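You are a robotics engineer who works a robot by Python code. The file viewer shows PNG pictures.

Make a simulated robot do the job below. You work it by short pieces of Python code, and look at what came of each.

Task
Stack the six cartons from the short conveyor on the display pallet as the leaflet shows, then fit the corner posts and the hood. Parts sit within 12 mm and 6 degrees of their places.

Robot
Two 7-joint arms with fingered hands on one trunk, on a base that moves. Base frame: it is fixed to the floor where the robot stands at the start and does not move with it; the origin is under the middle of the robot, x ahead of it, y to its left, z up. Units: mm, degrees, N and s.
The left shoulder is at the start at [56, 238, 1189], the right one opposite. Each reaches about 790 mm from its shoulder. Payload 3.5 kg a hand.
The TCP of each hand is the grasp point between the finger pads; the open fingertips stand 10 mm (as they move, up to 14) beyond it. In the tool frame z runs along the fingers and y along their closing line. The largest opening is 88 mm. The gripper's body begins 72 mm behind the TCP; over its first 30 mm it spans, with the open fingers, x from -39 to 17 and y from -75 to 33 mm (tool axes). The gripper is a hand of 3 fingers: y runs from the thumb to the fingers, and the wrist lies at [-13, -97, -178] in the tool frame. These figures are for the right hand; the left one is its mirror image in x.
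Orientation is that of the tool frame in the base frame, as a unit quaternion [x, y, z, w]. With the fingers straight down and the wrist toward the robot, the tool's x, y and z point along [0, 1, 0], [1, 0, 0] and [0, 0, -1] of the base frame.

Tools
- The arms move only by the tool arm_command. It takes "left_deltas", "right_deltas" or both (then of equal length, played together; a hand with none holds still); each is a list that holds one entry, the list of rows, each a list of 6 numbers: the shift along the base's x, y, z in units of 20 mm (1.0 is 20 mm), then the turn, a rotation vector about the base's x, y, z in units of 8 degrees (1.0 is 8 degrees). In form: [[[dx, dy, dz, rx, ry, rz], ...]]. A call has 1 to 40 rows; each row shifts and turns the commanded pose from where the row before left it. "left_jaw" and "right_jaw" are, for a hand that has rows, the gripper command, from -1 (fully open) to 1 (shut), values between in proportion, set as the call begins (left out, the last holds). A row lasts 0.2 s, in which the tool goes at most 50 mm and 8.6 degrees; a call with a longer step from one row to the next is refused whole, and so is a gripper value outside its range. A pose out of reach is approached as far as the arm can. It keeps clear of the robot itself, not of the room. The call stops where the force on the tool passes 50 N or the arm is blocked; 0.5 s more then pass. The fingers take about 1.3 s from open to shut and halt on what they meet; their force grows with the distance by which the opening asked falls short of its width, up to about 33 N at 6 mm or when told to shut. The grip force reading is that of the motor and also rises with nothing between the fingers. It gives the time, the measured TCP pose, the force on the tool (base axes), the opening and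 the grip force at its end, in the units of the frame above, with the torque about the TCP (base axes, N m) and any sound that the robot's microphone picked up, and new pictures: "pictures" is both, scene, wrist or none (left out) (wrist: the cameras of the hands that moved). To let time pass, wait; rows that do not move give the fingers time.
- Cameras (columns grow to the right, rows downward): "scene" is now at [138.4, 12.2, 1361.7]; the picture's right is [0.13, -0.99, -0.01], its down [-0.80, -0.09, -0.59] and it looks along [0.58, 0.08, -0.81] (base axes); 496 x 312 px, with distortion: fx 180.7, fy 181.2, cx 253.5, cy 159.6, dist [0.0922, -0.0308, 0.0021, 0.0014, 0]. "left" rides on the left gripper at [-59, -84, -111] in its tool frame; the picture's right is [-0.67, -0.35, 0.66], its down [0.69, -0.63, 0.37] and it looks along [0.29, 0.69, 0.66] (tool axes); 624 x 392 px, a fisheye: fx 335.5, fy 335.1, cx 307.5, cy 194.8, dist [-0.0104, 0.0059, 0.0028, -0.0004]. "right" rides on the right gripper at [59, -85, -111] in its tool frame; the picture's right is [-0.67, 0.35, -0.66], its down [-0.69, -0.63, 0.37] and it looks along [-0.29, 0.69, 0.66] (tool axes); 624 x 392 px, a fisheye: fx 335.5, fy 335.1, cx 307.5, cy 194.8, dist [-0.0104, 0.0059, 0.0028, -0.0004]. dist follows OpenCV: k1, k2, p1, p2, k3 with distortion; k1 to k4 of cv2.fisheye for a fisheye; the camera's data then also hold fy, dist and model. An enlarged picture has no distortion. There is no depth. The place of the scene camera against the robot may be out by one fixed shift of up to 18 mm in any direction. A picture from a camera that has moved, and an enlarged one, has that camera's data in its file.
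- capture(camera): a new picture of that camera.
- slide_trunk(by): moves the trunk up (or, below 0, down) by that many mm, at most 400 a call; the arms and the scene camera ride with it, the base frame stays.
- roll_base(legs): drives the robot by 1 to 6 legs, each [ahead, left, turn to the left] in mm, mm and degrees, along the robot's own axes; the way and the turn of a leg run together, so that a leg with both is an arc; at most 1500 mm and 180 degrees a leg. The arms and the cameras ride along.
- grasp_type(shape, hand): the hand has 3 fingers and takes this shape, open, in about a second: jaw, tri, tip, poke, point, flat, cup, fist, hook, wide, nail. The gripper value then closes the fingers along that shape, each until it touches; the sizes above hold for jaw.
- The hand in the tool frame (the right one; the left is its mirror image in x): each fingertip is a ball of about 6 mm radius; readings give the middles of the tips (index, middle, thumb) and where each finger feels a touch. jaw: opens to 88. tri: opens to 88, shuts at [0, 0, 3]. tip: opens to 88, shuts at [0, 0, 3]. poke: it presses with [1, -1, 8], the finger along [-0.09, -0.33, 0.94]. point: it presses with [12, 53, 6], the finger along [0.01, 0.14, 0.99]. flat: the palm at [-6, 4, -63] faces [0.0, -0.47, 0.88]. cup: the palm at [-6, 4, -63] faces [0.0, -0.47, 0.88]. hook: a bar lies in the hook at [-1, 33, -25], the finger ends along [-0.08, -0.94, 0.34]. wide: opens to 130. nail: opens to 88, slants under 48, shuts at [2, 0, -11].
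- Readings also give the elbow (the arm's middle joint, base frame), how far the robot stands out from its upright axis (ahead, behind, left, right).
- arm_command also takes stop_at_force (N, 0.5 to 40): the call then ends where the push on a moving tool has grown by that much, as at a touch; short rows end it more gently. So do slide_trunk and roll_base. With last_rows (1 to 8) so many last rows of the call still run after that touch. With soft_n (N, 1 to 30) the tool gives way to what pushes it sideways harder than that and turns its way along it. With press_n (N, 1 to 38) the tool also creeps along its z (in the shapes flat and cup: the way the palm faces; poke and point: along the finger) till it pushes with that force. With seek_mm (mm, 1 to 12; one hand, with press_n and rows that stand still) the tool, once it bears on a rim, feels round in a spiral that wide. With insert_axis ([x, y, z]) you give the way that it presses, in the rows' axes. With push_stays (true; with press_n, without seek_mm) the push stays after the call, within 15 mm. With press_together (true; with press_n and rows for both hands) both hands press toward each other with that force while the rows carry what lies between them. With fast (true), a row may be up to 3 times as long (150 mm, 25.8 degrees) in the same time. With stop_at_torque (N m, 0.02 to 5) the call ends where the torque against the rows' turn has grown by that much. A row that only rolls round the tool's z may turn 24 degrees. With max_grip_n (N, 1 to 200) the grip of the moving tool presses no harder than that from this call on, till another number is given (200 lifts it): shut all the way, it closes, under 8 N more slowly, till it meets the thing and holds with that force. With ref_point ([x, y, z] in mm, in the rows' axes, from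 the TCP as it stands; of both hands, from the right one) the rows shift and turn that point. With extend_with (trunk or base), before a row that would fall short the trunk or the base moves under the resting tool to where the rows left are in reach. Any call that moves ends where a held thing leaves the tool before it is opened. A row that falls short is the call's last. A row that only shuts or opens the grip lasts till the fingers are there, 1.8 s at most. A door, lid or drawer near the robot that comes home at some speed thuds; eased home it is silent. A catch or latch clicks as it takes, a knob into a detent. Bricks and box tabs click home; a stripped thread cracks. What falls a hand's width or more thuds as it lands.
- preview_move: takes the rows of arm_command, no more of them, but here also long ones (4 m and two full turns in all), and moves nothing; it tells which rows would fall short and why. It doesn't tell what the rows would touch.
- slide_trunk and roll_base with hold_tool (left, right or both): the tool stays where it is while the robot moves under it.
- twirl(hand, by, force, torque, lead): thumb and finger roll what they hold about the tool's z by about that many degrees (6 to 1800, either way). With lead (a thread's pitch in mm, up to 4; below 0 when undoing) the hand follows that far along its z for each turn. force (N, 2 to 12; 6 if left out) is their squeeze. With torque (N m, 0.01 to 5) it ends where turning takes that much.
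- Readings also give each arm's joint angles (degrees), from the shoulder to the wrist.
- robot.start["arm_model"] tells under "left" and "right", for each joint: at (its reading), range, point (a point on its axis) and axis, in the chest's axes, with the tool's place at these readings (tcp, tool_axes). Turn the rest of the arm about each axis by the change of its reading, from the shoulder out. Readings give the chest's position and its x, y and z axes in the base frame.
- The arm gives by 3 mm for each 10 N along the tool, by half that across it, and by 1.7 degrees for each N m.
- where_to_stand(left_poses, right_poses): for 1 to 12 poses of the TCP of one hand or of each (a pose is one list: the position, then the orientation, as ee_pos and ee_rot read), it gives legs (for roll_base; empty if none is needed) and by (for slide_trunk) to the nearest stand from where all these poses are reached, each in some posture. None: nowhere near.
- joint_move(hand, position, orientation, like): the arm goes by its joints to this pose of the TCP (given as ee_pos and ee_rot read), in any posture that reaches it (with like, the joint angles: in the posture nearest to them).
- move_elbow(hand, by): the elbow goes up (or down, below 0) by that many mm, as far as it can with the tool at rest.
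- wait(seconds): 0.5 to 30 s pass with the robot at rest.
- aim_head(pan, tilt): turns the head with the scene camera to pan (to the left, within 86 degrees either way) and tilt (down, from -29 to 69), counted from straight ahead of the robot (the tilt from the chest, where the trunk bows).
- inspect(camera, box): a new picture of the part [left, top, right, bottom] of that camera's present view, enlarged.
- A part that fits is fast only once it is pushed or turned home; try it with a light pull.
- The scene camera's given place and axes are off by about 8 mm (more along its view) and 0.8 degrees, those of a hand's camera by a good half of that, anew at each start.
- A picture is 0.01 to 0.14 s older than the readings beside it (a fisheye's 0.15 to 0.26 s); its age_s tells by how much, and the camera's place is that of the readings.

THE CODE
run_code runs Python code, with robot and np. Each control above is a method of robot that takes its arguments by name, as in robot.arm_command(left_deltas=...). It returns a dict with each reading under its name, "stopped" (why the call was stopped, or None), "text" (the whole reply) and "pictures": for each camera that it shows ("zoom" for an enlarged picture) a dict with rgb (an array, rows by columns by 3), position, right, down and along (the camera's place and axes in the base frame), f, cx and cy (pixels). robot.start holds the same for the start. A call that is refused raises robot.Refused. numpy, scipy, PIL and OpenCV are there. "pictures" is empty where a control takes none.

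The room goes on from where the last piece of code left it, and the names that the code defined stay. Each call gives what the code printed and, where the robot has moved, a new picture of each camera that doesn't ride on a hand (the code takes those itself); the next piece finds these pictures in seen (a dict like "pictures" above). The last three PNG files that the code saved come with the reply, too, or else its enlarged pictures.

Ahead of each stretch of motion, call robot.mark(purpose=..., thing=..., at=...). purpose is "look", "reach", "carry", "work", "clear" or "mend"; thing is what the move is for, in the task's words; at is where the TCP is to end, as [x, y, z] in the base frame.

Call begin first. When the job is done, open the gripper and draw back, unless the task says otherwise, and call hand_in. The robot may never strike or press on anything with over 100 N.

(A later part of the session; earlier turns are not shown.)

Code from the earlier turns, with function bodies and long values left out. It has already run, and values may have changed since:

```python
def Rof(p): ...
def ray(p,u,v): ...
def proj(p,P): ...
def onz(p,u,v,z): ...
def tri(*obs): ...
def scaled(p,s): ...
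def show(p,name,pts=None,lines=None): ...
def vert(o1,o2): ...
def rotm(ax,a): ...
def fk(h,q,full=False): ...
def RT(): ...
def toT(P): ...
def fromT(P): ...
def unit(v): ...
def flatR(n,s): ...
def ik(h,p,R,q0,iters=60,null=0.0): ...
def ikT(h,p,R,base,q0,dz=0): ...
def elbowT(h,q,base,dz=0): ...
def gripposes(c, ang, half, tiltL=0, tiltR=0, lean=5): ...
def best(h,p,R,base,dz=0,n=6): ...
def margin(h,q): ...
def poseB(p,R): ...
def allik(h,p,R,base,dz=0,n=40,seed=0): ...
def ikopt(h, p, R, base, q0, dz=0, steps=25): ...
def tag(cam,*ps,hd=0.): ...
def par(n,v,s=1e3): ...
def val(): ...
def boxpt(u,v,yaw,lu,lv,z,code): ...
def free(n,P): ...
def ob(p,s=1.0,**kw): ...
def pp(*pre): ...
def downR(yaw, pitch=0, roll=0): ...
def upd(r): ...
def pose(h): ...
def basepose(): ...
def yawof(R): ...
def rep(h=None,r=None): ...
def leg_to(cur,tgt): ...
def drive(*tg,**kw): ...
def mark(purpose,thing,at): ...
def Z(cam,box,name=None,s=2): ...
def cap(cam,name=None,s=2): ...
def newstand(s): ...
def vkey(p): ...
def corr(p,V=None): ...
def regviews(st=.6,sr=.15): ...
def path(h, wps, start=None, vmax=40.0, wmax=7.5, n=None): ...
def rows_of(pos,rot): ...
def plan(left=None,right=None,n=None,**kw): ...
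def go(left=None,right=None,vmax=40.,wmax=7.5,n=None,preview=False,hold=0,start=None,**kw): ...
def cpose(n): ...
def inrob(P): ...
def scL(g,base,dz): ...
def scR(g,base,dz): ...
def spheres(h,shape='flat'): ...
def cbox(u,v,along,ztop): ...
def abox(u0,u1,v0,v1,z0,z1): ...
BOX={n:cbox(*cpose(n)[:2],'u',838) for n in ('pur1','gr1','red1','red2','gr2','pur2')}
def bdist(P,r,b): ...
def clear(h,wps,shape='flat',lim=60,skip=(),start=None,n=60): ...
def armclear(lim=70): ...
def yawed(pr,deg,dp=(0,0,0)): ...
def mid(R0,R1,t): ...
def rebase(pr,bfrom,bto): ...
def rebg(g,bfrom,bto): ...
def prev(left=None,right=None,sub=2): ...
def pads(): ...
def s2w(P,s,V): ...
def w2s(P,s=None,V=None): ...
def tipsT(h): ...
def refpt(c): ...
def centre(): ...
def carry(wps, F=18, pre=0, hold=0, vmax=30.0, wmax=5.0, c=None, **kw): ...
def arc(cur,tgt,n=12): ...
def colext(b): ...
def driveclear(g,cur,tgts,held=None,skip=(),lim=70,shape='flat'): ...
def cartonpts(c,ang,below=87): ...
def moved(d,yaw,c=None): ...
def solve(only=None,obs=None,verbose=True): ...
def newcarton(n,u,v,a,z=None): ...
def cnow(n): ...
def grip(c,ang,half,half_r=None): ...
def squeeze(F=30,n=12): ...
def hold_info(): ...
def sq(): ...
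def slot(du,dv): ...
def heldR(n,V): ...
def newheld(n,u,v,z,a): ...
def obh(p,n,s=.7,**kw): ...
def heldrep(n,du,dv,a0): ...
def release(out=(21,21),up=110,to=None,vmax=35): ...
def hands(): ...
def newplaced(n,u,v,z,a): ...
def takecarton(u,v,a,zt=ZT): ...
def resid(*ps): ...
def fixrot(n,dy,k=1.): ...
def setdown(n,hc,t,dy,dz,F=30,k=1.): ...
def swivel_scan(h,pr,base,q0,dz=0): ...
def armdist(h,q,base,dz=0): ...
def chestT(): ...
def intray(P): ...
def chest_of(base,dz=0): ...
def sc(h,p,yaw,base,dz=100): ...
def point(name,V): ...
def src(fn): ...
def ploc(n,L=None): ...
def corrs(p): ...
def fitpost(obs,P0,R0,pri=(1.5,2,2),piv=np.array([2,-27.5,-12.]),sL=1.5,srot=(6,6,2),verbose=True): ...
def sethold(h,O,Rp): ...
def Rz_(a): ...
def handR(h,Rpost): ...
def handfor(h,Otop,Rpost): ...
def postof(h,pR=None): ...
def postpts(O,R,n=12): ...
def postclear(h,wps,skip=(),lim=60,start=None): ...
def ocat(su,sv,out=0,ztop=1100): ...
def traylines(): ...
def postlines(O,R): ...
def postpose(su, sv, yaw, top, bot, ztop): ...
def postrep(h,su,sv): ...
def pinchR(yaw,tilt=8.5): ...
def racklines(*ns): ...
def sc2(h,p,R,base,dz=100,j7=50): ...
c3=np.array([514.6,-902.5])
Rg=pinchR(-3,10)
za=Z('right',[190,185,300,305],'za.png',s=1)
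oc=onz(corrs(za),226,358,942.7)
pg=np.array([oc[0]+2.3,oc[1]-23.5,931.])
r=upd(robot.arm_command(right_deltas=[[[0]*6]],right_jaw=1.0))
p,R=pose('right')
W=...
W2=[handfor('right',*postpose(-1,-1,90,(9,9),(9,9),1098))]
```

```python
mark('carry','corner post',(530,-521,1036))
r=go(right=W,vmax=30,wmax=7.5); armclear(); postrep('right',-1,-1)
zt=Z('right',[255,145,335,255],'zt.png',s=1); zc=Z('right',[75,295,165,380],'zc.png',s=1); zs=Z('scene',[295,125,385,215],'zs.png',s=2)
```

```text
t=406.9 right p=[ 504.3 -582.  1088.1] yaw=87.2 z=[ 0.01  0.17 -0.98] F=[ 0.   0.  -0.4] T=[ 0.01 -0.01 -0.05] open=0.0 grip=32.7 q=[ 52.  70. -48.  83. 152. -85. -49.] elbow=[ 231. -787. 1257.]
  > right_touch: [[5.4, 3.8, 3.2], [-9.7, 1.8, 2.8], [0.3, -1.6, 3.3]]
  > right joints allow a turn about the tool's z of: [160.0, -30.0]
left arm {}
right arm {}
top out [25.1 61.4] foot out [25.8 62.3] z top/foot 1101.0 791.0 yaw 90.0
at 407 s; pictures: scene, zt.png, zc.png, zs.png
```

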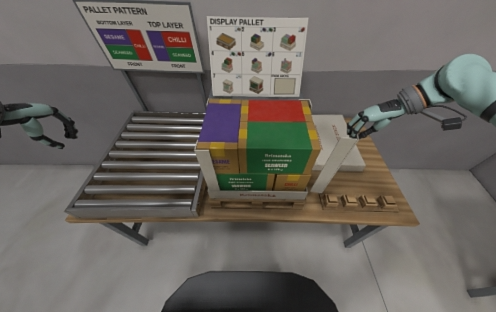

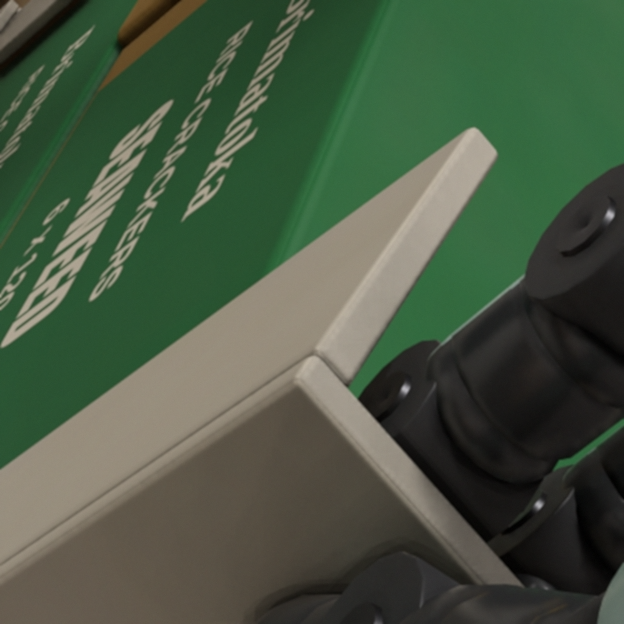

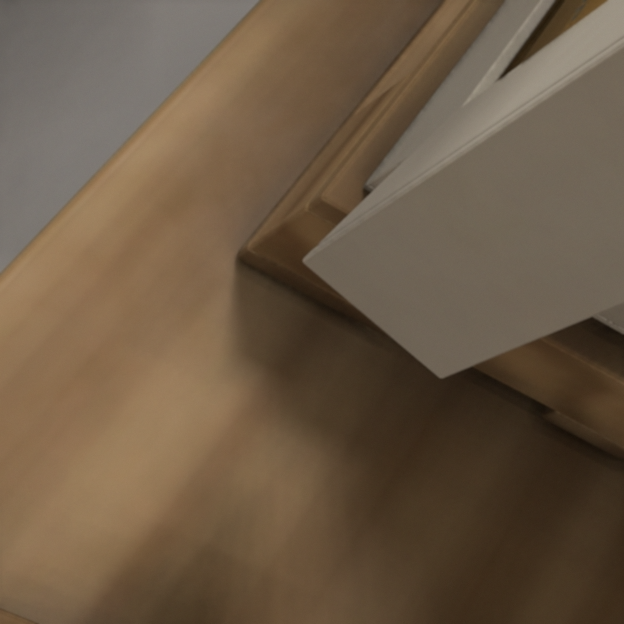

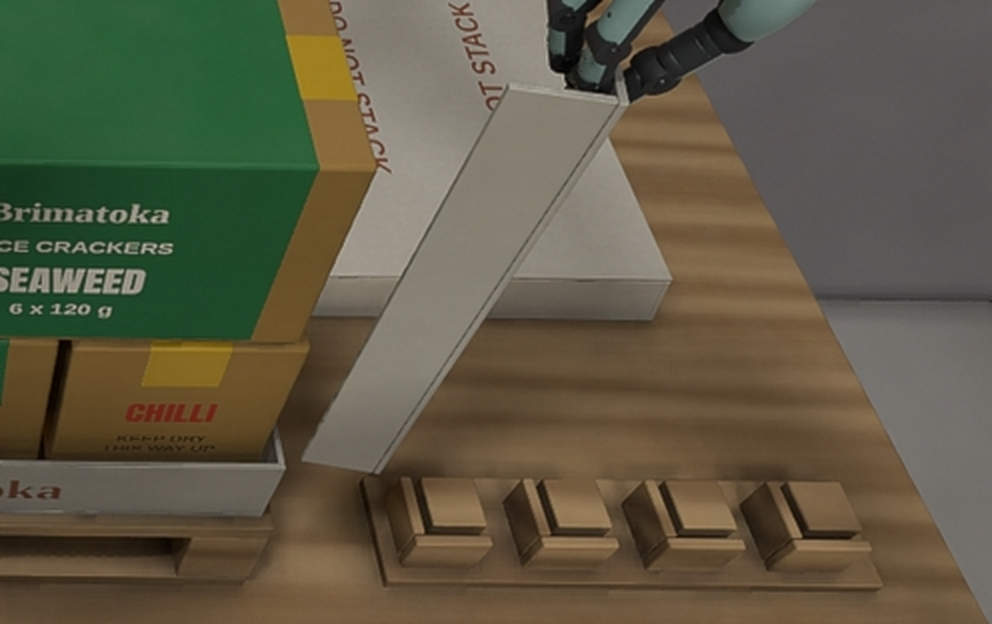

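```python
O0,Rp0=postof('right'); pv=np.array([2,-21.3,-14.])
obs=[(zt,'OC_t',294,378,.3),(zt,'UE_t',474,125,.3),(zt,'UI_t',499,153,.3),(zt,'IC_t',348,384,.3),(zt,'UE_e',0,468,.3),(zt,'OC_e',0,590,.4),
     (zc,'OC_b',303,261,.5),(zc,'VE_b',441,379,.5),(zc,'VE_e',623,302,.5),(zc,'OC_e',623,45,.6),
     (zs,'OC_t',630,105,1.5),(zs,'UE_t',508,91,1.5),(zs,'OC_b',381,473,1.5),(zs,'UE_b',302,461,1.5)]
O,Rp,L=fitpost(obs,O0+Rp0@pv,Rp0,piv=pv,pri=(1.5,2,2),srot=(6,6,12),sL=.5); sethold('right',O,Rp); postrep('right',-1,-1)
print(tipsT('right').round(1)); print(((tipsT('right')-O)@Rp).round(1))
W2=[handfor('right',*postpose(-1,-1,90,(9,9),(9,9),1098))]
postclear('right',W2); prev(right=W2+[handfor('right',*postpose(-1,-1,90,(1,1),(8,8),1047))]); print(W2[0][0],yawof(W2[0][1]))
```

```text
x [ 1.88 -2.1   0.36 -1.28 -0.77 -9.67 -0.07] sd [0.71 0.36 0.47 0.08 0.14 0.37 0.5 ]
res [ 0.1 -0.4 -1.  -0.4  0.3  0.7  0.9  0.7 -0.  -2.3 -0.4  0.6  0.1 -0.1  0.5 -0.3  0.1  0.2  0.8  1.   0.2 -1.4  0.6 -0.9]
OC top [ 484.6 -579.1 1100.8] OC bot [ 491.1 -576.4  791. ] L 309.9
in tool: O [ 19.8   4.1 -12.1] down axis [-0.02 -0.16  0.99]
top out [23.3 56.1] foot out [16.8 53.4] z top/foot 1100.8 790.9 yaw 80.3
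[[ 499.7 -575.7 1086.2]
 [ 515.  -576.9 1085.9]
 [ 503.6 -586.  1085.4]]
[[  5.7 -14.  -14.9]
 [  7.1 -29.3 -15.6]
 [ -3.8 -19.5 -15.7]]
post clearance {'tray': 11, 'C': 15, 'D': 16}
every row is in reach
[ 518.58 -531.65 1084.9 ] 96.97415299295886
at 407 s; pictures: scene
```

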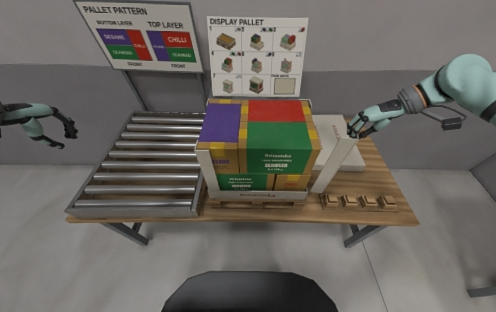

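```python
r=go(right=W2,vmax=14,wmax=3); postrep('right',-1,-1)
zt=Z('right',[255,145,335,255],'zt.png',s=1); zc=Z('right',[75,295,165,380],'zc.png',s=1); zs=Z('scene',[275,125,365,215],'zs.png',s=2)
```

```text
t=408.6 right p=[ 518.9 -532.1 1083.3] yaw=97.0 z=[-0.04  0.16 -0.99] F=[ 0.7  0.3 -0.6] T=[-0.02  0.01 -0.01] open=0.0 grip=33.2 q=[ 59.  60. -51.  76. 153. -94. -48.] elbow=[ 280. -752. 1246.]
  > right_touch: [[5.3, 4.7, 3.2], [-10.4, 1.7, 2.0], [0.3, -1.1, 2.0]]
  > right joints allow a turn about the tool's z of: [170.0, -30.0]
top out [8.6 9.5] foot out [7.7 8.6] z top/foot 1096.3 786.3 yaw 90.4
at 409 s; pictures: scene, zt.png, zc.png, zs.png
```

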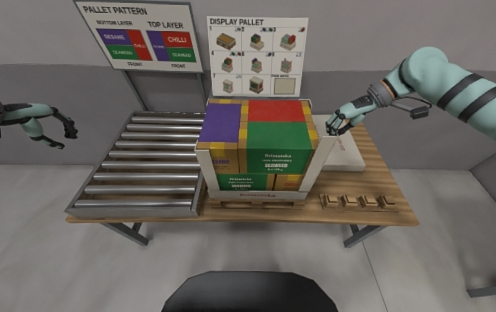

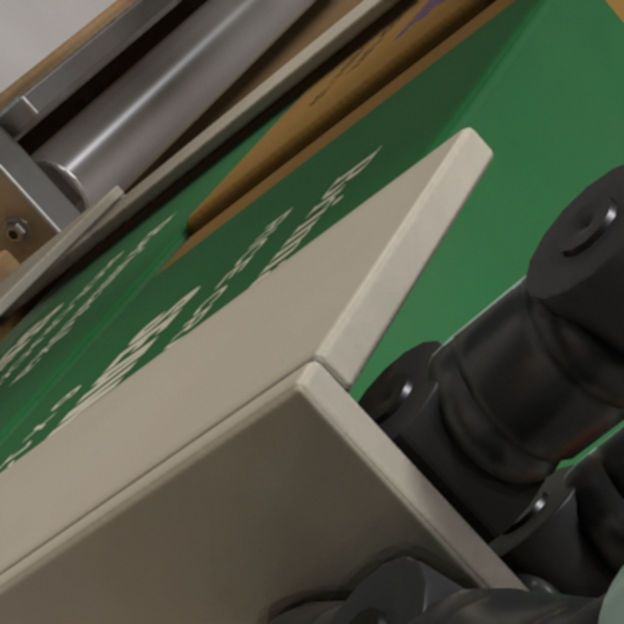

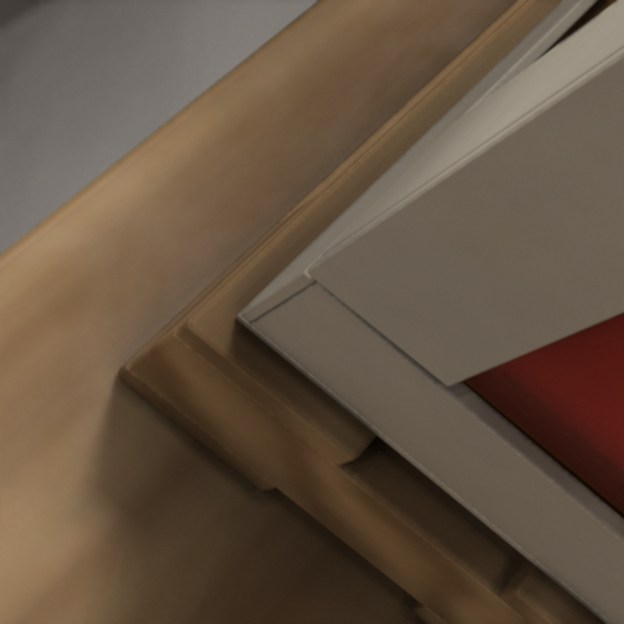

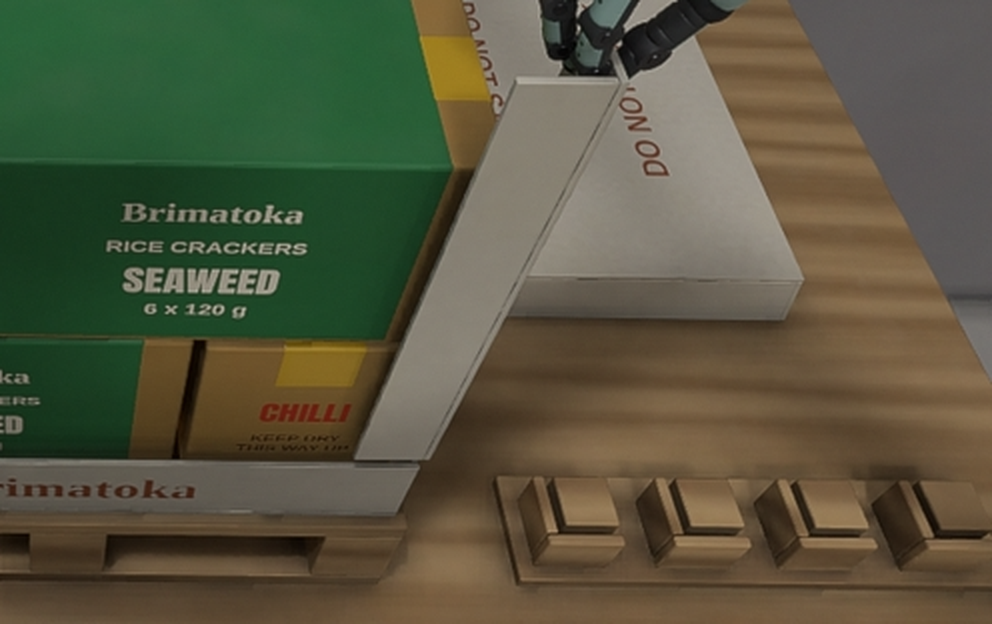

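```python
O0,Rp0=postof('right')
obs=[(zt,'OC_t',296,384,.3),(zt,'UE_t',470,125,.3),(zt,'UI_t',496,153,.3),(zt,'IC_t',349,388,.3),(zt,'UE_e',0,473,.3),
     (zc,'OC_b',307,273,.5),(zc,'VE_b',449,387,.5),(zc,'VE_e',623,313,.5),(zc,'OC_e',623,52,.6),
     (zs,'OC_t',628,83,1.5),(zs,'UE_t',514,83,1.5),(zs,'OC_b',431,460,1.5),(zs,'UE_b',354,459,1.5)]
O,Rp,L=fitpost(obs,O0+Rp0@pv,Rp0,piv=pv,pri=(1,1,1),srot=(6,6,6),sL=.5); sethold('right',O,Rp); postrep('right',-1,-1)
a=onz(corrs(zc),238,319,711.7); b_=onz(corrs(zc),601,623,711.7); print('tray foot corner',a.round(1),slot(-140.9,-206.4)[0].round(1),'edge dir',np.degrees(np.arctan2(*(b_-a)[[1,0]])).round(2))
r=go(right=[handfor('right',*postpose(-1,-1,90,(2,2),(-5,-5),1095))],vmax=6,wmax=1); postrep('right',-1,-1)
r=go(right=[handfor('right',*postpose(-1,-1,90,(2,2),(-5,-5),1070))],vmax=6,wmax=1,stop_at_force=4); postrep('right',-1,-1)
zc=Z('right',[90,290,170,370],'zc.png',s=1); zs=Z('scene',[275,125,365,215],'zs.png',s=2)
```

```text
x [ 0.93  0.45  2.25 -0.35  0.32  0.77  0.13] sd [0.68 0.27 0.46 0.08 0.13 0.38 0.51]
res [-0.5 -1.  -1.   0.5  0.4  1.2  0.8  0.1  0.1 -0.2 -0.2 -0.1  0.  -0.4  0.4  0.2  0.2  0.2  0.7  1.1 -0.1  0.7  0.5]
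OC top [ 498.8 -531.8 1098.5] OC bot [ 501.6 -532.6  788.4] L 310.1
in tool: O [ 20.3   5.2 -14.1] down axis [-0.03 -0.17  0.98]
top out [9.2 8.8] foot out [6.3 9.6] z top/foot 1098.5 788.5 yaw 91.1
tray foot corner [ 502.8 -529.6  711.7] [ 502.9 -528.2] edge dir 0.01
t=409.7 right p=[ 526.  -524.8 1081.7] yaw=96.4 z=[-0.02  0.18 -0.98] F=[ 0.1  0.2 -0.4] T=[-0.   -0.01 -0.01] open=0.0 grip=33.1 q=[ 58.  59. -50.  75. 152. -92. -49.] elbow=[ 281. -745. 1242.]
  > right_touch: [[5.3, 4.1, 3.4], [-11.3, 2.7, 1.5], [0.1, -1.9, 3.2]]
  > right joints allow a turn about the tool's z of: [170.0, -30.0]
top out [2.3 1.5] foot out [-5.4 -4.5] z top/foot 1096.6 786.7 yaw 90.2
t=411.6 right p=[ 527.9 -525.5 1053.8] yaw=96.2 z=[-0.03  0.19 -0.98] F=[-0.5 -0.7 -1.2] T=[-0.02  0.02  0.  ] open=0.0 grip=33.0 q=[ 56.  57. -52.  73. 151. -90. -53.] elbow=[ 282. -740. 1230.]
  > right_touch: [[5.4, 3.4, 3.7], [-9.5, 2.5, 1.9], [0.1, -0.6, 3.2]]
  > right joints allow a turn about the tool's z of: [170.0, -40.0]
top out [0.4 2.4] foot out [-6.3 -6.2] z top/foot 1068.7 758.9 yaw 90.1
at 412 s; pictures: scene, zc.png, zs.png
```

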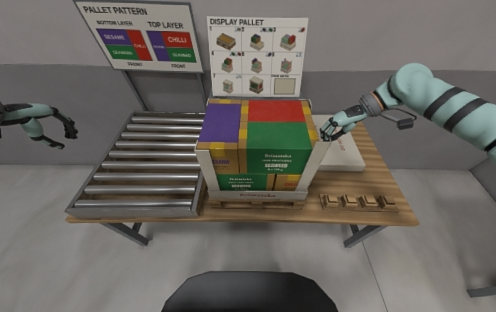

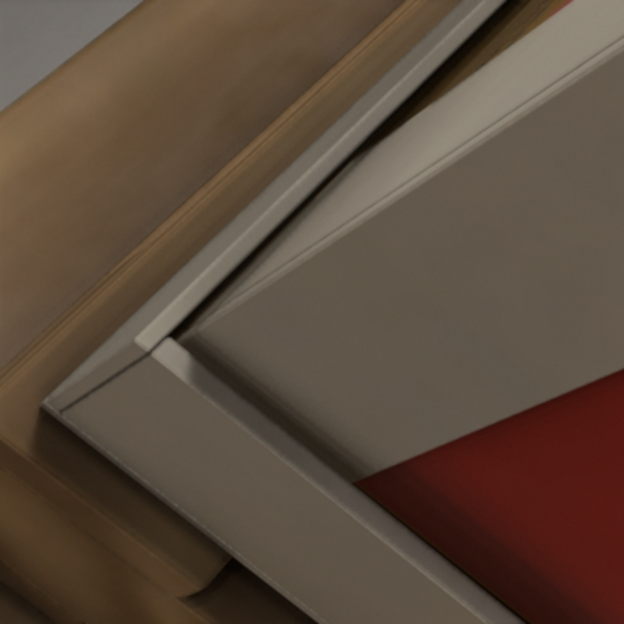

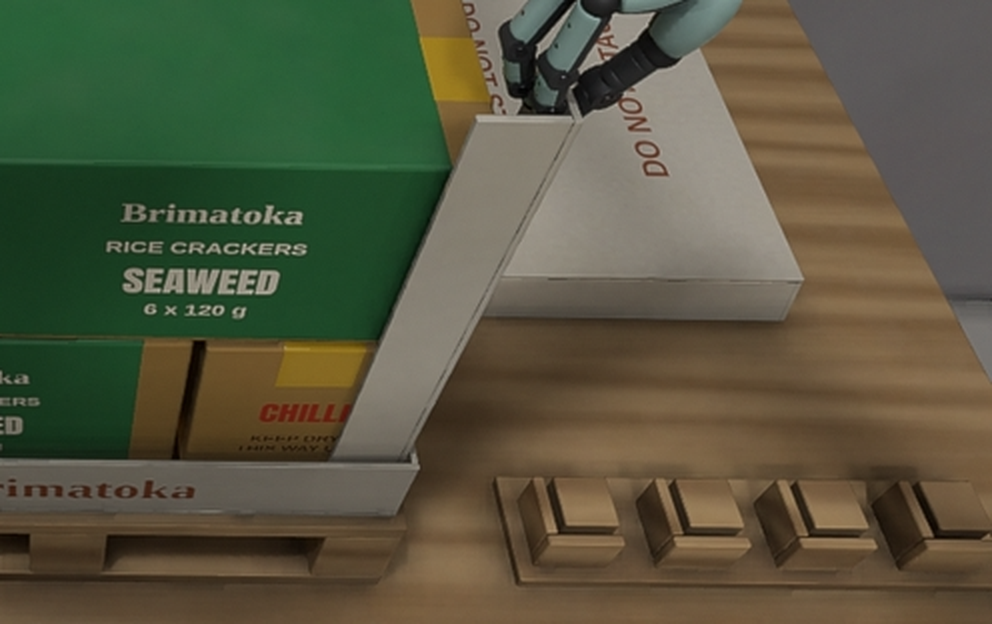

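```python
r=go(right=[handfor('right',*postpose(-1,-1,90,(1,2),(8,9),1065))],vmax=6,wmax=1); postrep('right',-1,-1)
zt=Z('right',[255,145,335,255],'zt.png',s=1); zc=Z('right',[100,280,170,350],'zc.png',s=1); zs=Z('scene',[285,135,345,205],'zs.png',s=2)
```

```text
t=412.8 right p=[ 525.3 -525.6 1049.9] yaw=96.1 z=[-0.07  0.15 -0.99] F=[ 0.3 -0.6 -1.6] T=[-0.   -0.03 -0.02] open=0.0 grip=33.1 q=[ 58.  56. -54.  71. 151. -93. -50.] elbow=[ 286. -737. 1234.]
  > right_touch: [[5.2, 3.1, 2.9], [-10.1, 3.6, 1.7], [-1.4, -1.6, 2.3]]
  > right joints allow a turn about the tool's z of: [170.0, -40.0]
top out [2.3 1.8] foot out [8.5 7.3] z top/foot 1065.6 755.7 yaw 90.5
at 413 s; pictures: scene, zt.png, zc.png, zs.png
```

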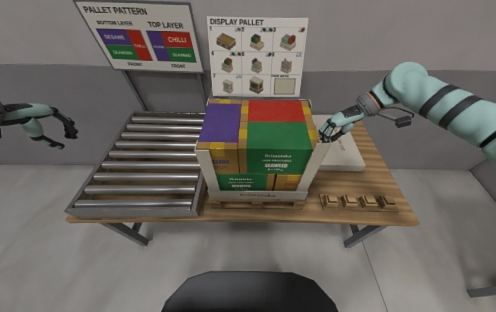

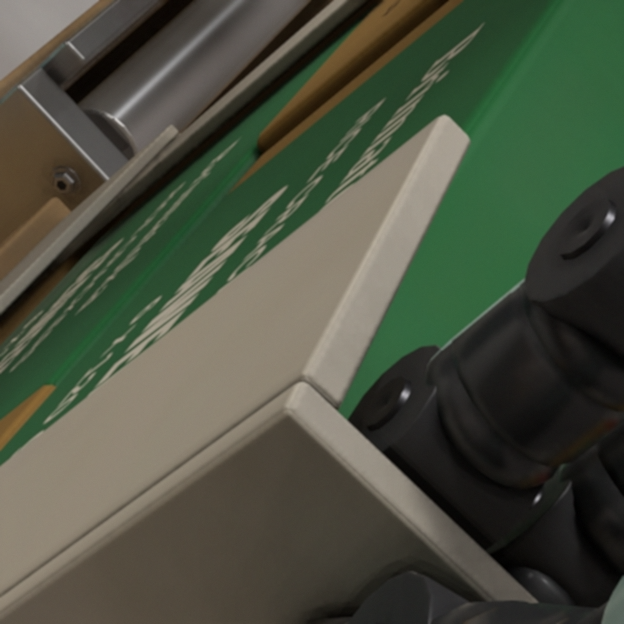

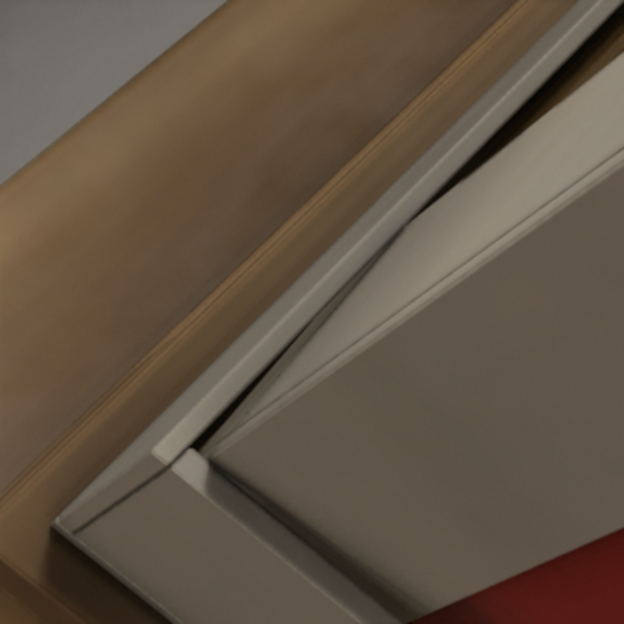

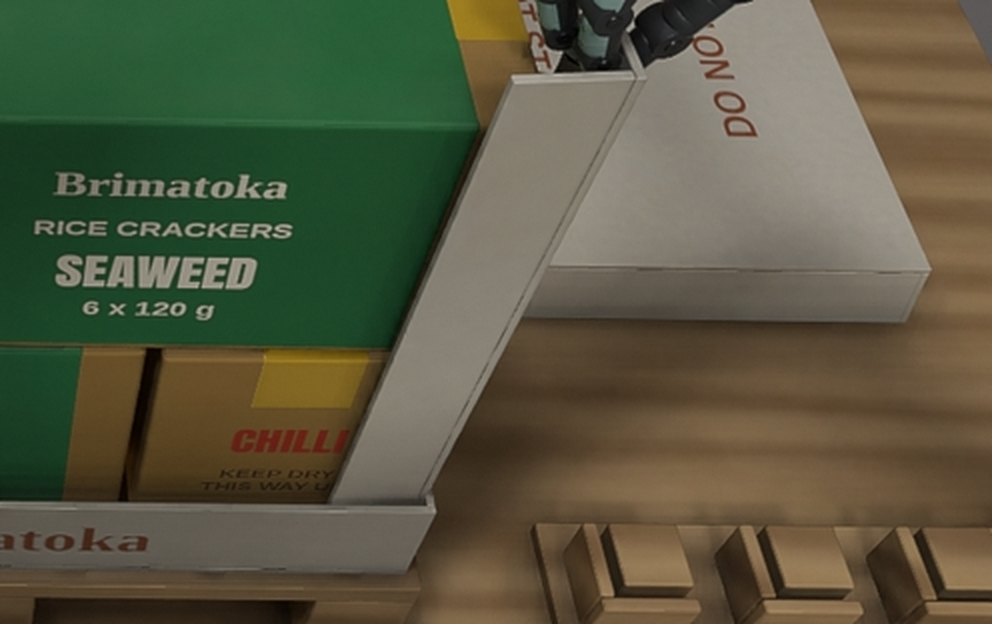

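```python
O0,Rp0=postof('right')
obs=[(zt,'OC_t',284,408,.25),(zt,'UE_t',443,112,.25),(zt,'UI_t',472,140,.25),(zt,'IC_t',338,407,.25),(zt,'UE_e',0,465,.3),(zt,'OC_e',0,620,.4),
     (zc,'OC_e',216,462,.3),(zc,'OC_e',623,167,.3),(zc,'VE_e',412,623,.3),(zc,'VE_e',623,529,.3),(zc,'UE_e',410,221,.3),(zc,'UE_e',623,52,.3),
     (zs,'OC_t',646,80,1.5),(zs,'UE_t',511,84,1.5),(zs,'OC_e',428,494,1.5),(zs,'UE_e',330,502,1.5)]
O,Rp,L=fitpost(obs,O0+Rp0@pv,Rp0,piv=pv,pri=(1.5,1.5,1.5),srot=(6,6,6),sL=.1); print('yaw',np.degrees(np.arctan2(Rp[1,0],Rp[0,0])).round(2))
c=onz(corrs(zc),193,448,773.6); f=onz(corrs(zc),623,3,773.6); l=onz(corrs(zc),410,623,773.6); print('inner corner',c.round(1),'front',f.round(1),'right',l.round(1))
for k in ('OC','UE','VE'):
    for z in (773.6,756):
        a=O+Rp@ploc(k+'_t'); P=a+Rp[:,2]*(z-a[2])/Rp[2,2]; print(k,z,P.round(1))
```

```text
x [-0.52 -1.63 -2.25 -1.55 -1.18  4.78  0.  ] sd [0.58 0.23 0.38 0.1  0.17 0.33 0.1 ]
res [ 0.5 -0.1 -1.4 -0.3 -0.2  0.1  1.7  0.5 -0.2 -0.8 -1.1 -0.5 -0.1 -0.2  2.4  0.9  0.7 -0.4  0.1  0.2  0.3  1.3]
OC top [ 507.1 -527.5 1062.8] OC bot [ 509.  -526.2  752.8] L 310.0
yaw 95.22
inner corner [ 505.  -527.   773.6] front [ 503.7 -426.3  773.6] right [ 550.2 -526.6  773.6]
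OC 773.6 [ 508.9 -526.2  773.6]
OC 756 [ 509.  -526.2  756. ]
UE 773.6 [ 504.8 -482.   773.6]
UE 756 [ 504.9 -482.   756. ]
VE 773.6 [ 553.1 -522.2  773.6]
VE 756 [ 553.2 -522.1  756. ]
at 413 s; pictures: none, as the robot has not moved
```

```python
p,R=pose('right'); piv=O+Rp@pv; Rr=Rz_(-4.7)
r=go(right=[(piv+Rr@(p-piv)+[0.5,0,-1],Rr@R)],n=3)
zt=Z('right',[255,145,335,255],'zt.png',s=1); zc=Z('right',[100,280,170,350],'zc.png',s=1); zs=Z('scene',[285,135,345,205],'zs.png',s=2)
```

```text
t=413.8 right p=[ 525.1 -525.9 1048.6] yaw=91.5 z=[-0.06  0.15 -0.99] F=[ 0.5 -0.2 -0.3] T=[-0.01  0.    0.02] open=0.0 grip=33.0 q=[ 57.  58. -54.  75. 148. -87. -48.] elbow=[ 278. -745. 1232.]
  > right_touch: [[4.2, 3.3, 3.0], [-10.1, 3.2, 2.4], [-2.2, -0.9, 1.7]]
  > right joints allow a turn about the tool's z of: [200.0, -40.0]
at 414 s; pictures: scene, zt.png, zc.png, zs.png
```

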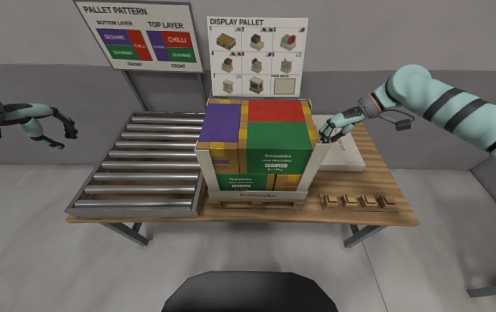

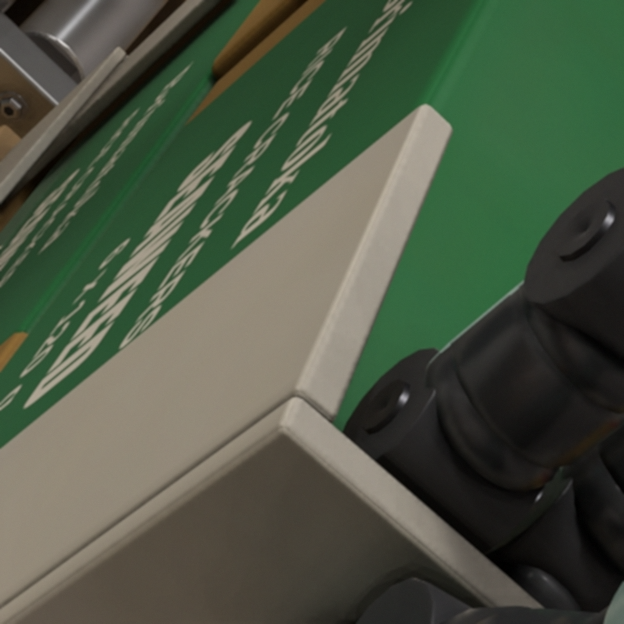

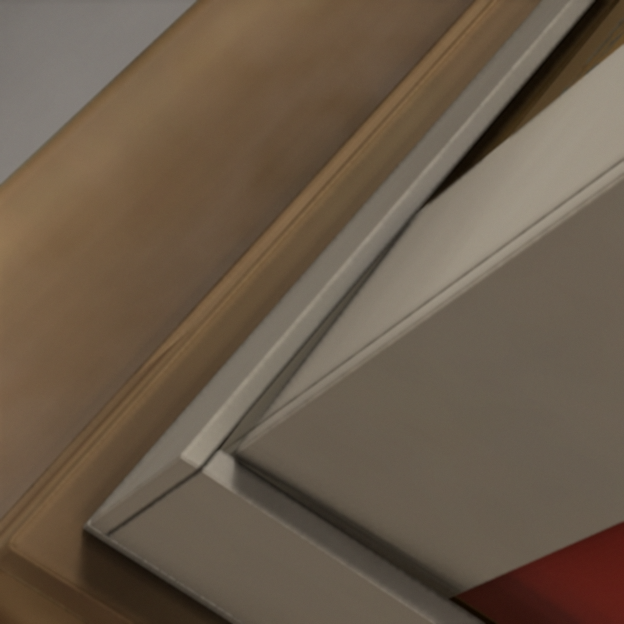

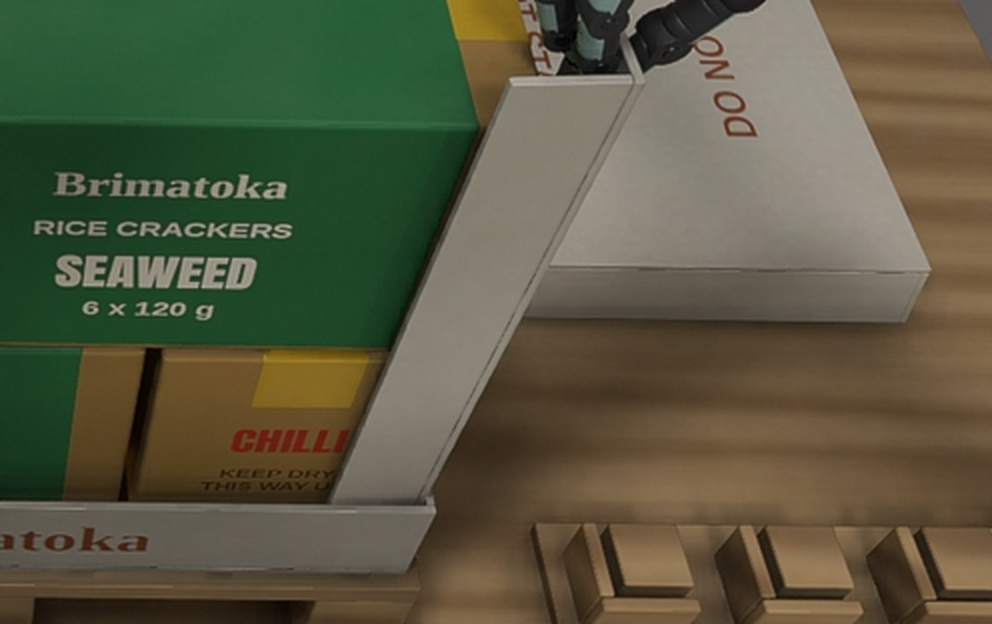

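```python
def fitin(obs,h='right'):
    O0,Rp0=postof(h); O,Rp,L=fitpost(obs,O0+Rp0@pv,Rp0,piv=pv,pri=(1.5,1.5,1.5),srot=(6,6,12),sL=.1); print('yaw',np.degrees(np.arctan2(Rp[1,0],Rp[0,0])).round(2))
    for k in ('OC','UE','VE'):
        a=O+Rp@ploc(k+'_t'); P=a+Rp[:,2]*(760-a[2])/Rp[2,2]; print(k,P.round(1),end=' ')
    print(); return O,Rp
obs=[(zt,'OC_t',279,427,.25),(zt,'UE_t',424,101,.25),(zt,'UI_t',454,128,.25),(zt,'IC_t',332,420,.25),(zt,'UE_e',0,446,.3),(zt,'OC_e',17,623,.4),
     (zc,'OC_e',238,455,.3),(zc,'OC_e',623,178,.3),(zc,'VE_e',450,600,.3),(zc,'VE_e',623,523,.3),(zc,'UE_e',422,206,.3),(zc,'UE_e',623,43,.3),
     (zs,'OC_t',644,84,1.5),(zs,'UE_t',510,85,1.5),(zs,'OC_e',428,494,1.5),(zs,'UE_e',329,502,1.5)]
O,Rp=fitin(obs)
c=onz(corrs(zc),222,450,773.6); f=onz(corrs(zc),594,0,773.6); l=onz(corrs(zc),490,623,773.6); print('inner corner',c.round(1),'front',f.round(1),'right',l.round(1))
```

```text
x [-1.27 -1.98 -1.33 -1.87 -1.81  7.77  0.  ] sd [0.63 0.23 0.41 0.09 0.17 0.31 0.1 ]
res [ 0.4 -0.7 -1.3  0.1 -0.2  0.6  1.9  0.2 -0.1 -1.2 -0.6 -0.4 -0.1 -0.2  1.5  0.2  1.4  0.3  0.9  0.5 -0.2  0.6]
OC top [ 507.2 -528.3 1062.3] OC bot [ 509.9 -525.7  752.3] L 310.0
yaw 93.66
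OC [ 509.9 -525.7  760. ] UE [ 507.  -481.4  760. ] VE [ 554.2 -522.9  760. ] 
inner corner [ 507.8 -525.5  773.6] front [ 506.4 -430.3  773.6] right [ 560.2 -524.8  773.6]
at 414 s; pictures: none, as the robot has not moved
```

```python
p,R=pose('right'); piv=O+Rp@pv; Rr=Rz_(-4.5)
r=go(right=[(piv+Rr@(p-piv)+[0,0.7,-1],Rr@R)],n=3)
zt=Z('right',[255,145,335,255],'zt.png',s=1); zc=Z('right',[100,280,170,350],'zc.png',s=1); zs=Z('scene',[285,135,345,205],'zs.png',s=2)
```

```text
t=415.0 right p=[ 525.2 -525.5 1047.5] yaw=86.9 z=[-0.05  0.15 -0.99] F=[-0.4  0.   0. ] T=[ 0.01 -0.01  0.01] open=0.0 grip=32.9 q=[ 56.  59. -53.  78. 145. -82. -45.] elbow=[ 273. -752. 1234.]
  > right_touch: [[5.1, 2.1, 2.9], [-11.0, 2.5, 2.4], [-2.3, -1.4, 2.2]]
  > right joints allow a turn about the tool's z of: [160.0, -50.0]
at 415 s; pictures: scene, zt.png, zc.png, zs.png
```

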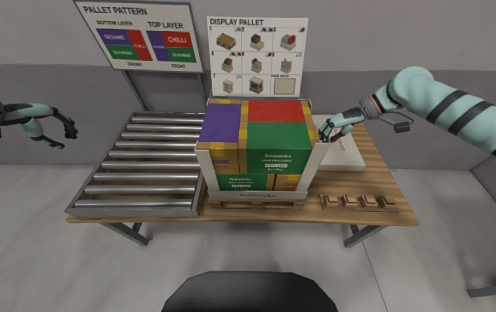

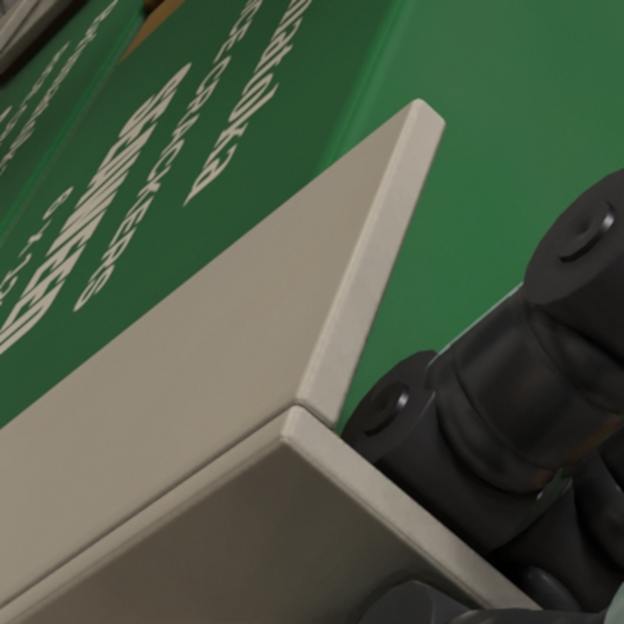

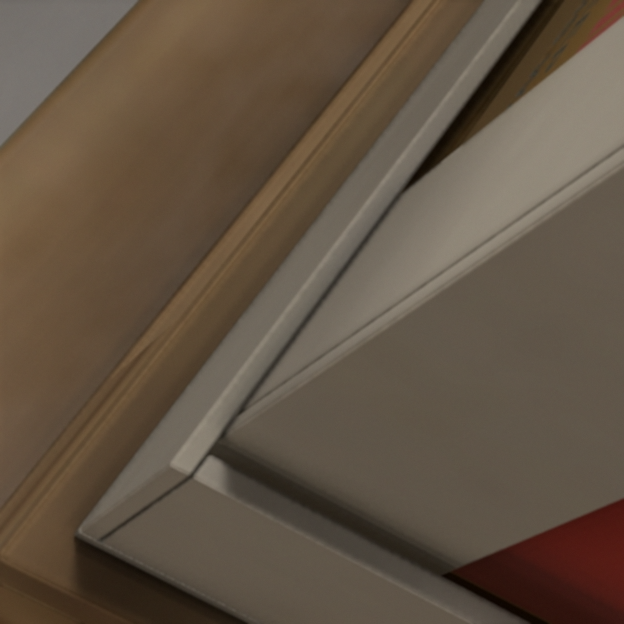

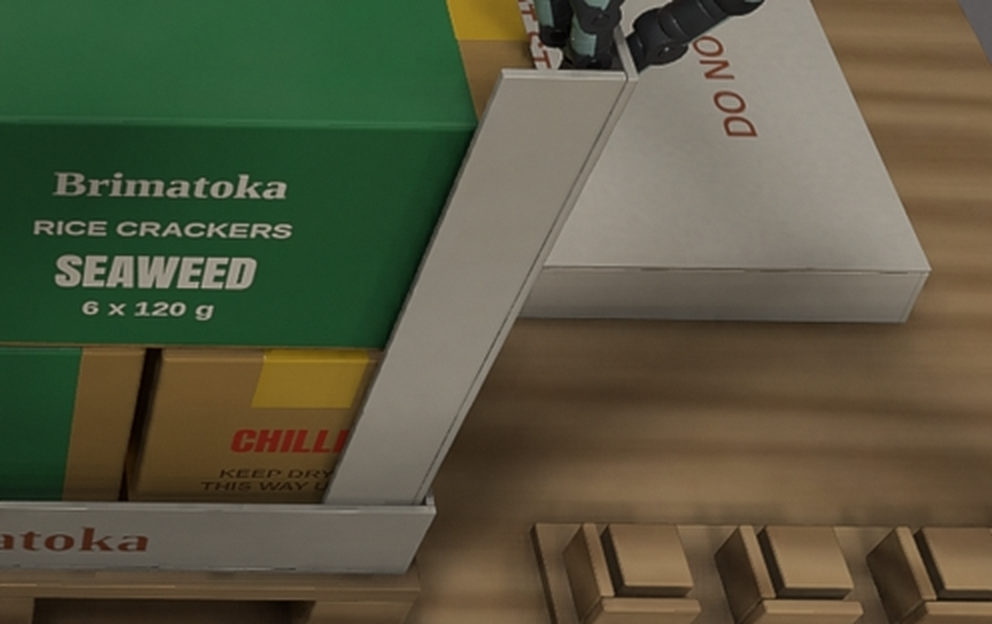

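```python
obs=[(zt,'OC_t',280,436,.25),(zt,'UE_t',417,96,.25),(zt,'UI_t',447,123,.25),(zt,'IC_t',332,429,.25),(zt,'UE_e',0,430,.3),(zt,'OC_e',14,623,.4),
     (zc,'OC_e',226,440,.3),(zc,'OC_e',623,168,.3),(zc,'VE_e',446,575,.3),(zc,'VE_e',623,497,.3),(zc,'UE_e',408,189,.3),(zc,'UE_e',623,13,.3),
     (zs,'OC_t',637,80,1.5),(zs,'UE_t',501,78,1.5),(zs,'OC_e',422,502,1.5),(zs,'UE_e',323,502,1.5)]
O,Rp=fitin(obs)
c=onz(corrs(zc),210,455,773.6); f=onz(corrs(zc),541,0,773.6); l=onz(corrs(zc),533,623,773.6); print('inner corner',c.round(1),'front',f.round(1),'right',l.round(1))
p,R=pose('right'); piv=O+Rp@pv; Rr=rotm([1,0,0],np.radians(-2.0))
r=go(right=[(piv+Rr@(p-piv),Rr@R)],n=3)
zt=Z('right',[255,145,335,255],'zt.png',s=1); zc=Z('right',[100,270,170,340],'zc.png',s=1); zs=Z('scene',[285,135,345,205],'zs.png',s=2)
```

```text
x [-0.34 -2.53 -0.8  -1.49 -2.08  9.52  0.  ] sd [0.6  0.22 0.4  0.08 0.16 0.33 0.1 ]
res [ 0.4 -0.4 -1.3  0.  -0.2  0.6  1.6  0.1 -0.7 -0.5 -0.6 -0.9 -0.4  0.6  0.5  1.6  0.8  0.3  0.8  0.6 -0.6  0.6]
OC top [ 508.1 -526.4 1061.9] OC bot [ 507.7 -523.   751.9] L 310.0
yaw 90.87
OC [ 507.7 -523.1  760. ] UE [ 507.  -478.7  760. ] VE [ 552.1 -522.4  760. ] 
inner corner [ 507.4 -525.8  773.6] front [ 506.  -435.6  773.6] right [ 567.2 -525.   773.6]
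t=415.9 right p=[ 525.  -525.3 1047.4] yaw=86.9 z=[-0.05  0.12 -0.99] F=[ 1.1 -1.1 -0.2] T=[ 0.01 -0.04  0.  ] open=0.0 grip=34.0 q=[ 56.  60. -54.  78. 143. -82. -44.] elbow=[ 272. -750. 1237.]
  > right_touch: [[4.1, 1.9, 1.6], [-9.6, 3.4, 2.5], [-3.2, -2.8, 2.6]]
  > right joints allow a turn about the tool's z of: [200.0, -50.0]
at 416 s; pictures: scene, zt.png, zc.png, zs.png
```

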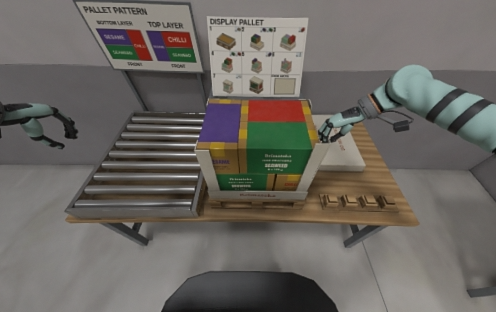

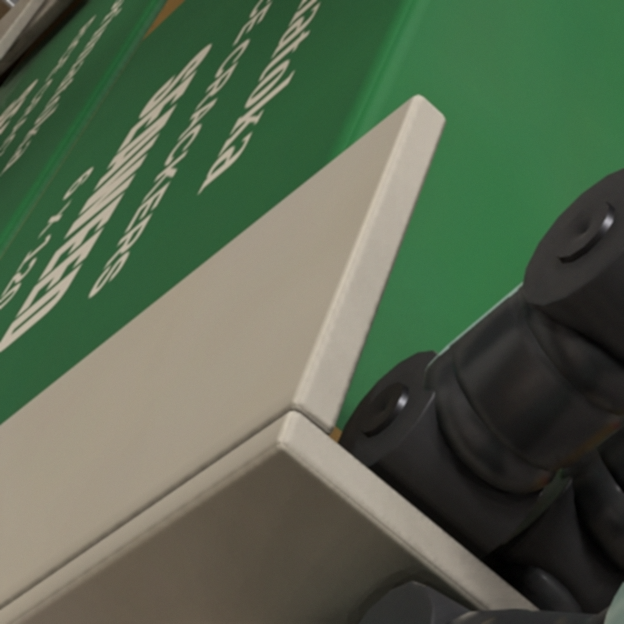

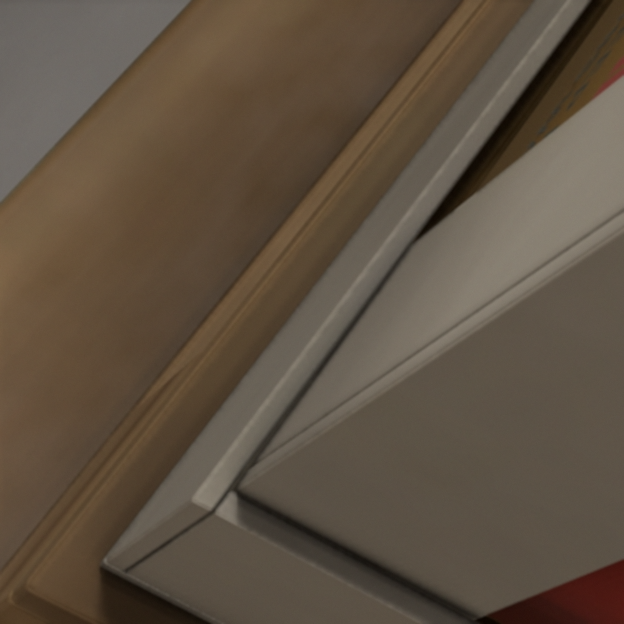

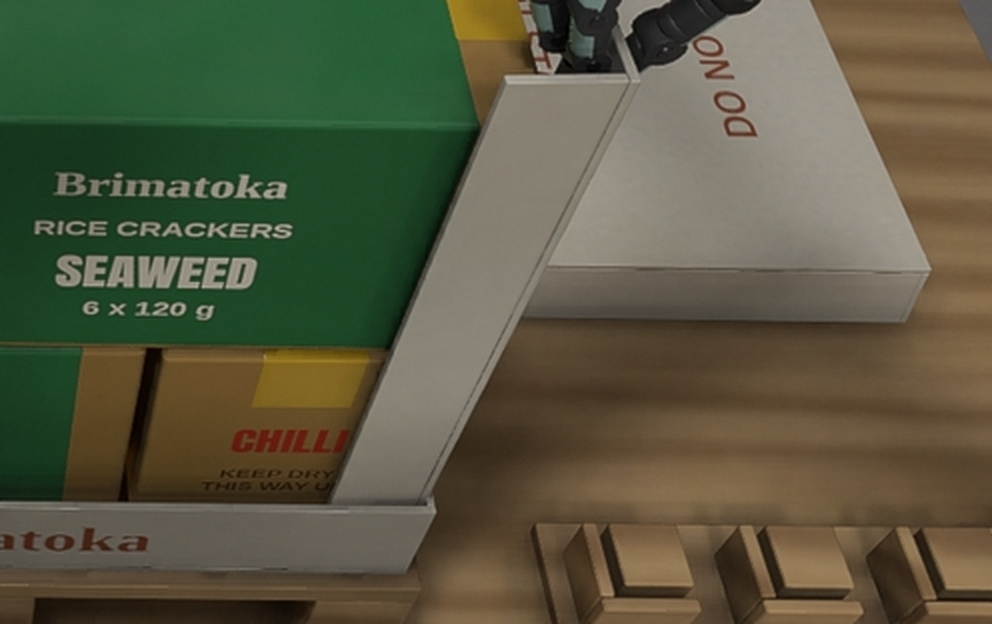

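```python
p,R=pose('right'); Rr=Rz_(-.8)
r=go(right=[(p+[0,0,-3],Rr@R),(p+[0,0,-14],Rr@R)],vmax=3.5,wmax=1,stop_at_force=4,hold=2)
zc=Z('right',[100,270,170,340],'zc.png',s=1); zs=Z('scene',[285,135,345,205],'zs.png',s=2)
```

```text
STOPPED: stopped in row 5 (right hand): the force on the tool changed by as much as was asked; the commanded pose now lies on the row's line, as far along as the tool got
t=417.5 right p=[ 526.2 -523.4 1042.2] yaw=86.2 z=[-0.05  0.12 -0.99] F=[ 0.6  0.2 -0.2] T=[ 0.01 -0.04  0.01] open=0.0 grip=32.6 q=[ 56.  59. -54.  78. 142. -81. -44.] elbow=[ 270. -747. 1232.]
  > right_touch: [[5.4, 1.8, 1.9], [-9.9, 2.4, 3.0], [-1.2, -2.4, 3.3]]
  > right joints allow a turn about the tool's z of: [200.0, -50.0]
  > stopped in row 5 (right hand): the force on the tool changed by as much as was asked; the commanded pose now lies on the row's line, as far along as the tool got
at 417 s; pictures: scene, zc.png, zs.png
```

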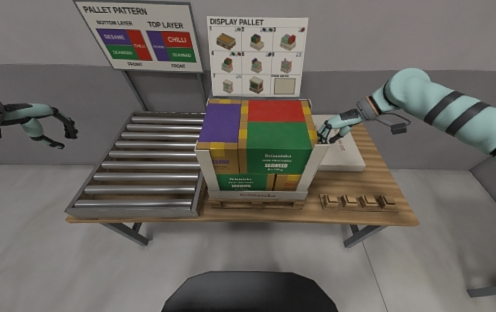

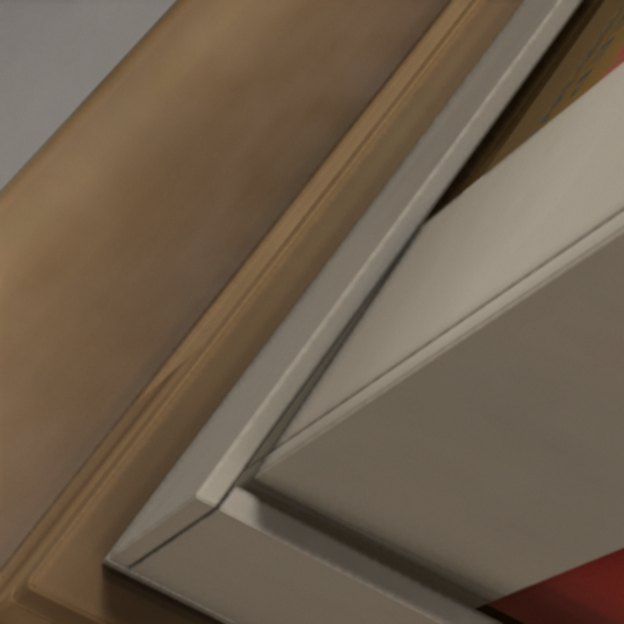

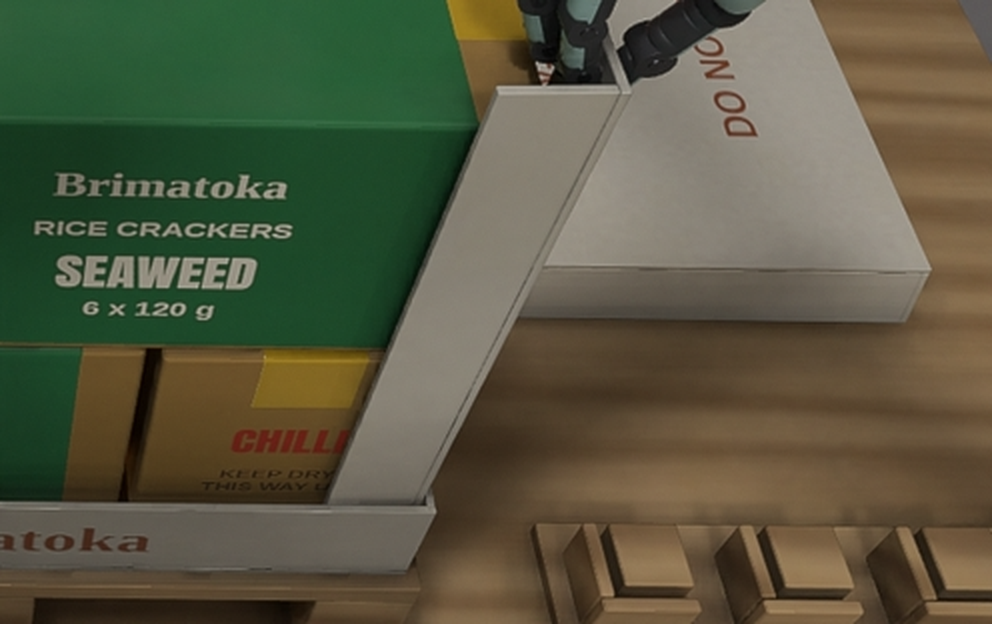

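```python
mark('mend','corner post',(526,-524,1034))
p,R=pose('right'); Rr=Rz_(-.8)@rotm([0,1,0],np.radians(2))@rotm([1,0,0],np.radians(-2.2))
r=go(right=[(p+[0,0,3],R),(p+[0,-.5,3],Rr@R)],n=4)
zt=Z('right',[255,145,335,255],'zt.png',s=1); zc=Z('right',[105,255,175,325],'zc.png',s=1); zs=Z('scene',[285,135,345,205],'zs.png',s=2)
```

```text
t=418.4 right p=[ 527.1 -524.  1044.1] yaw=85.4 z=[-0.08  0.09 -0.99] F=[-0.  -0.4 -0.1] T=[ 0.05 -0.05  0.  ] open=0.0 grip=33.2 q=[ 58.  59. -55.  78. 142. -82. -41.] elbow=[ 279. -750. 1239.]
  > right_touch: [[5.6, 1.0, 2.6], [-8.9, 2.2, 2.8], [-1.7, -2.0, 3.1]]
  > right joints allow a turn about the tool's z of: [190.0, -50.0]
at 418 s; pictures: scene, zt.png, zc.png, zs.png
```

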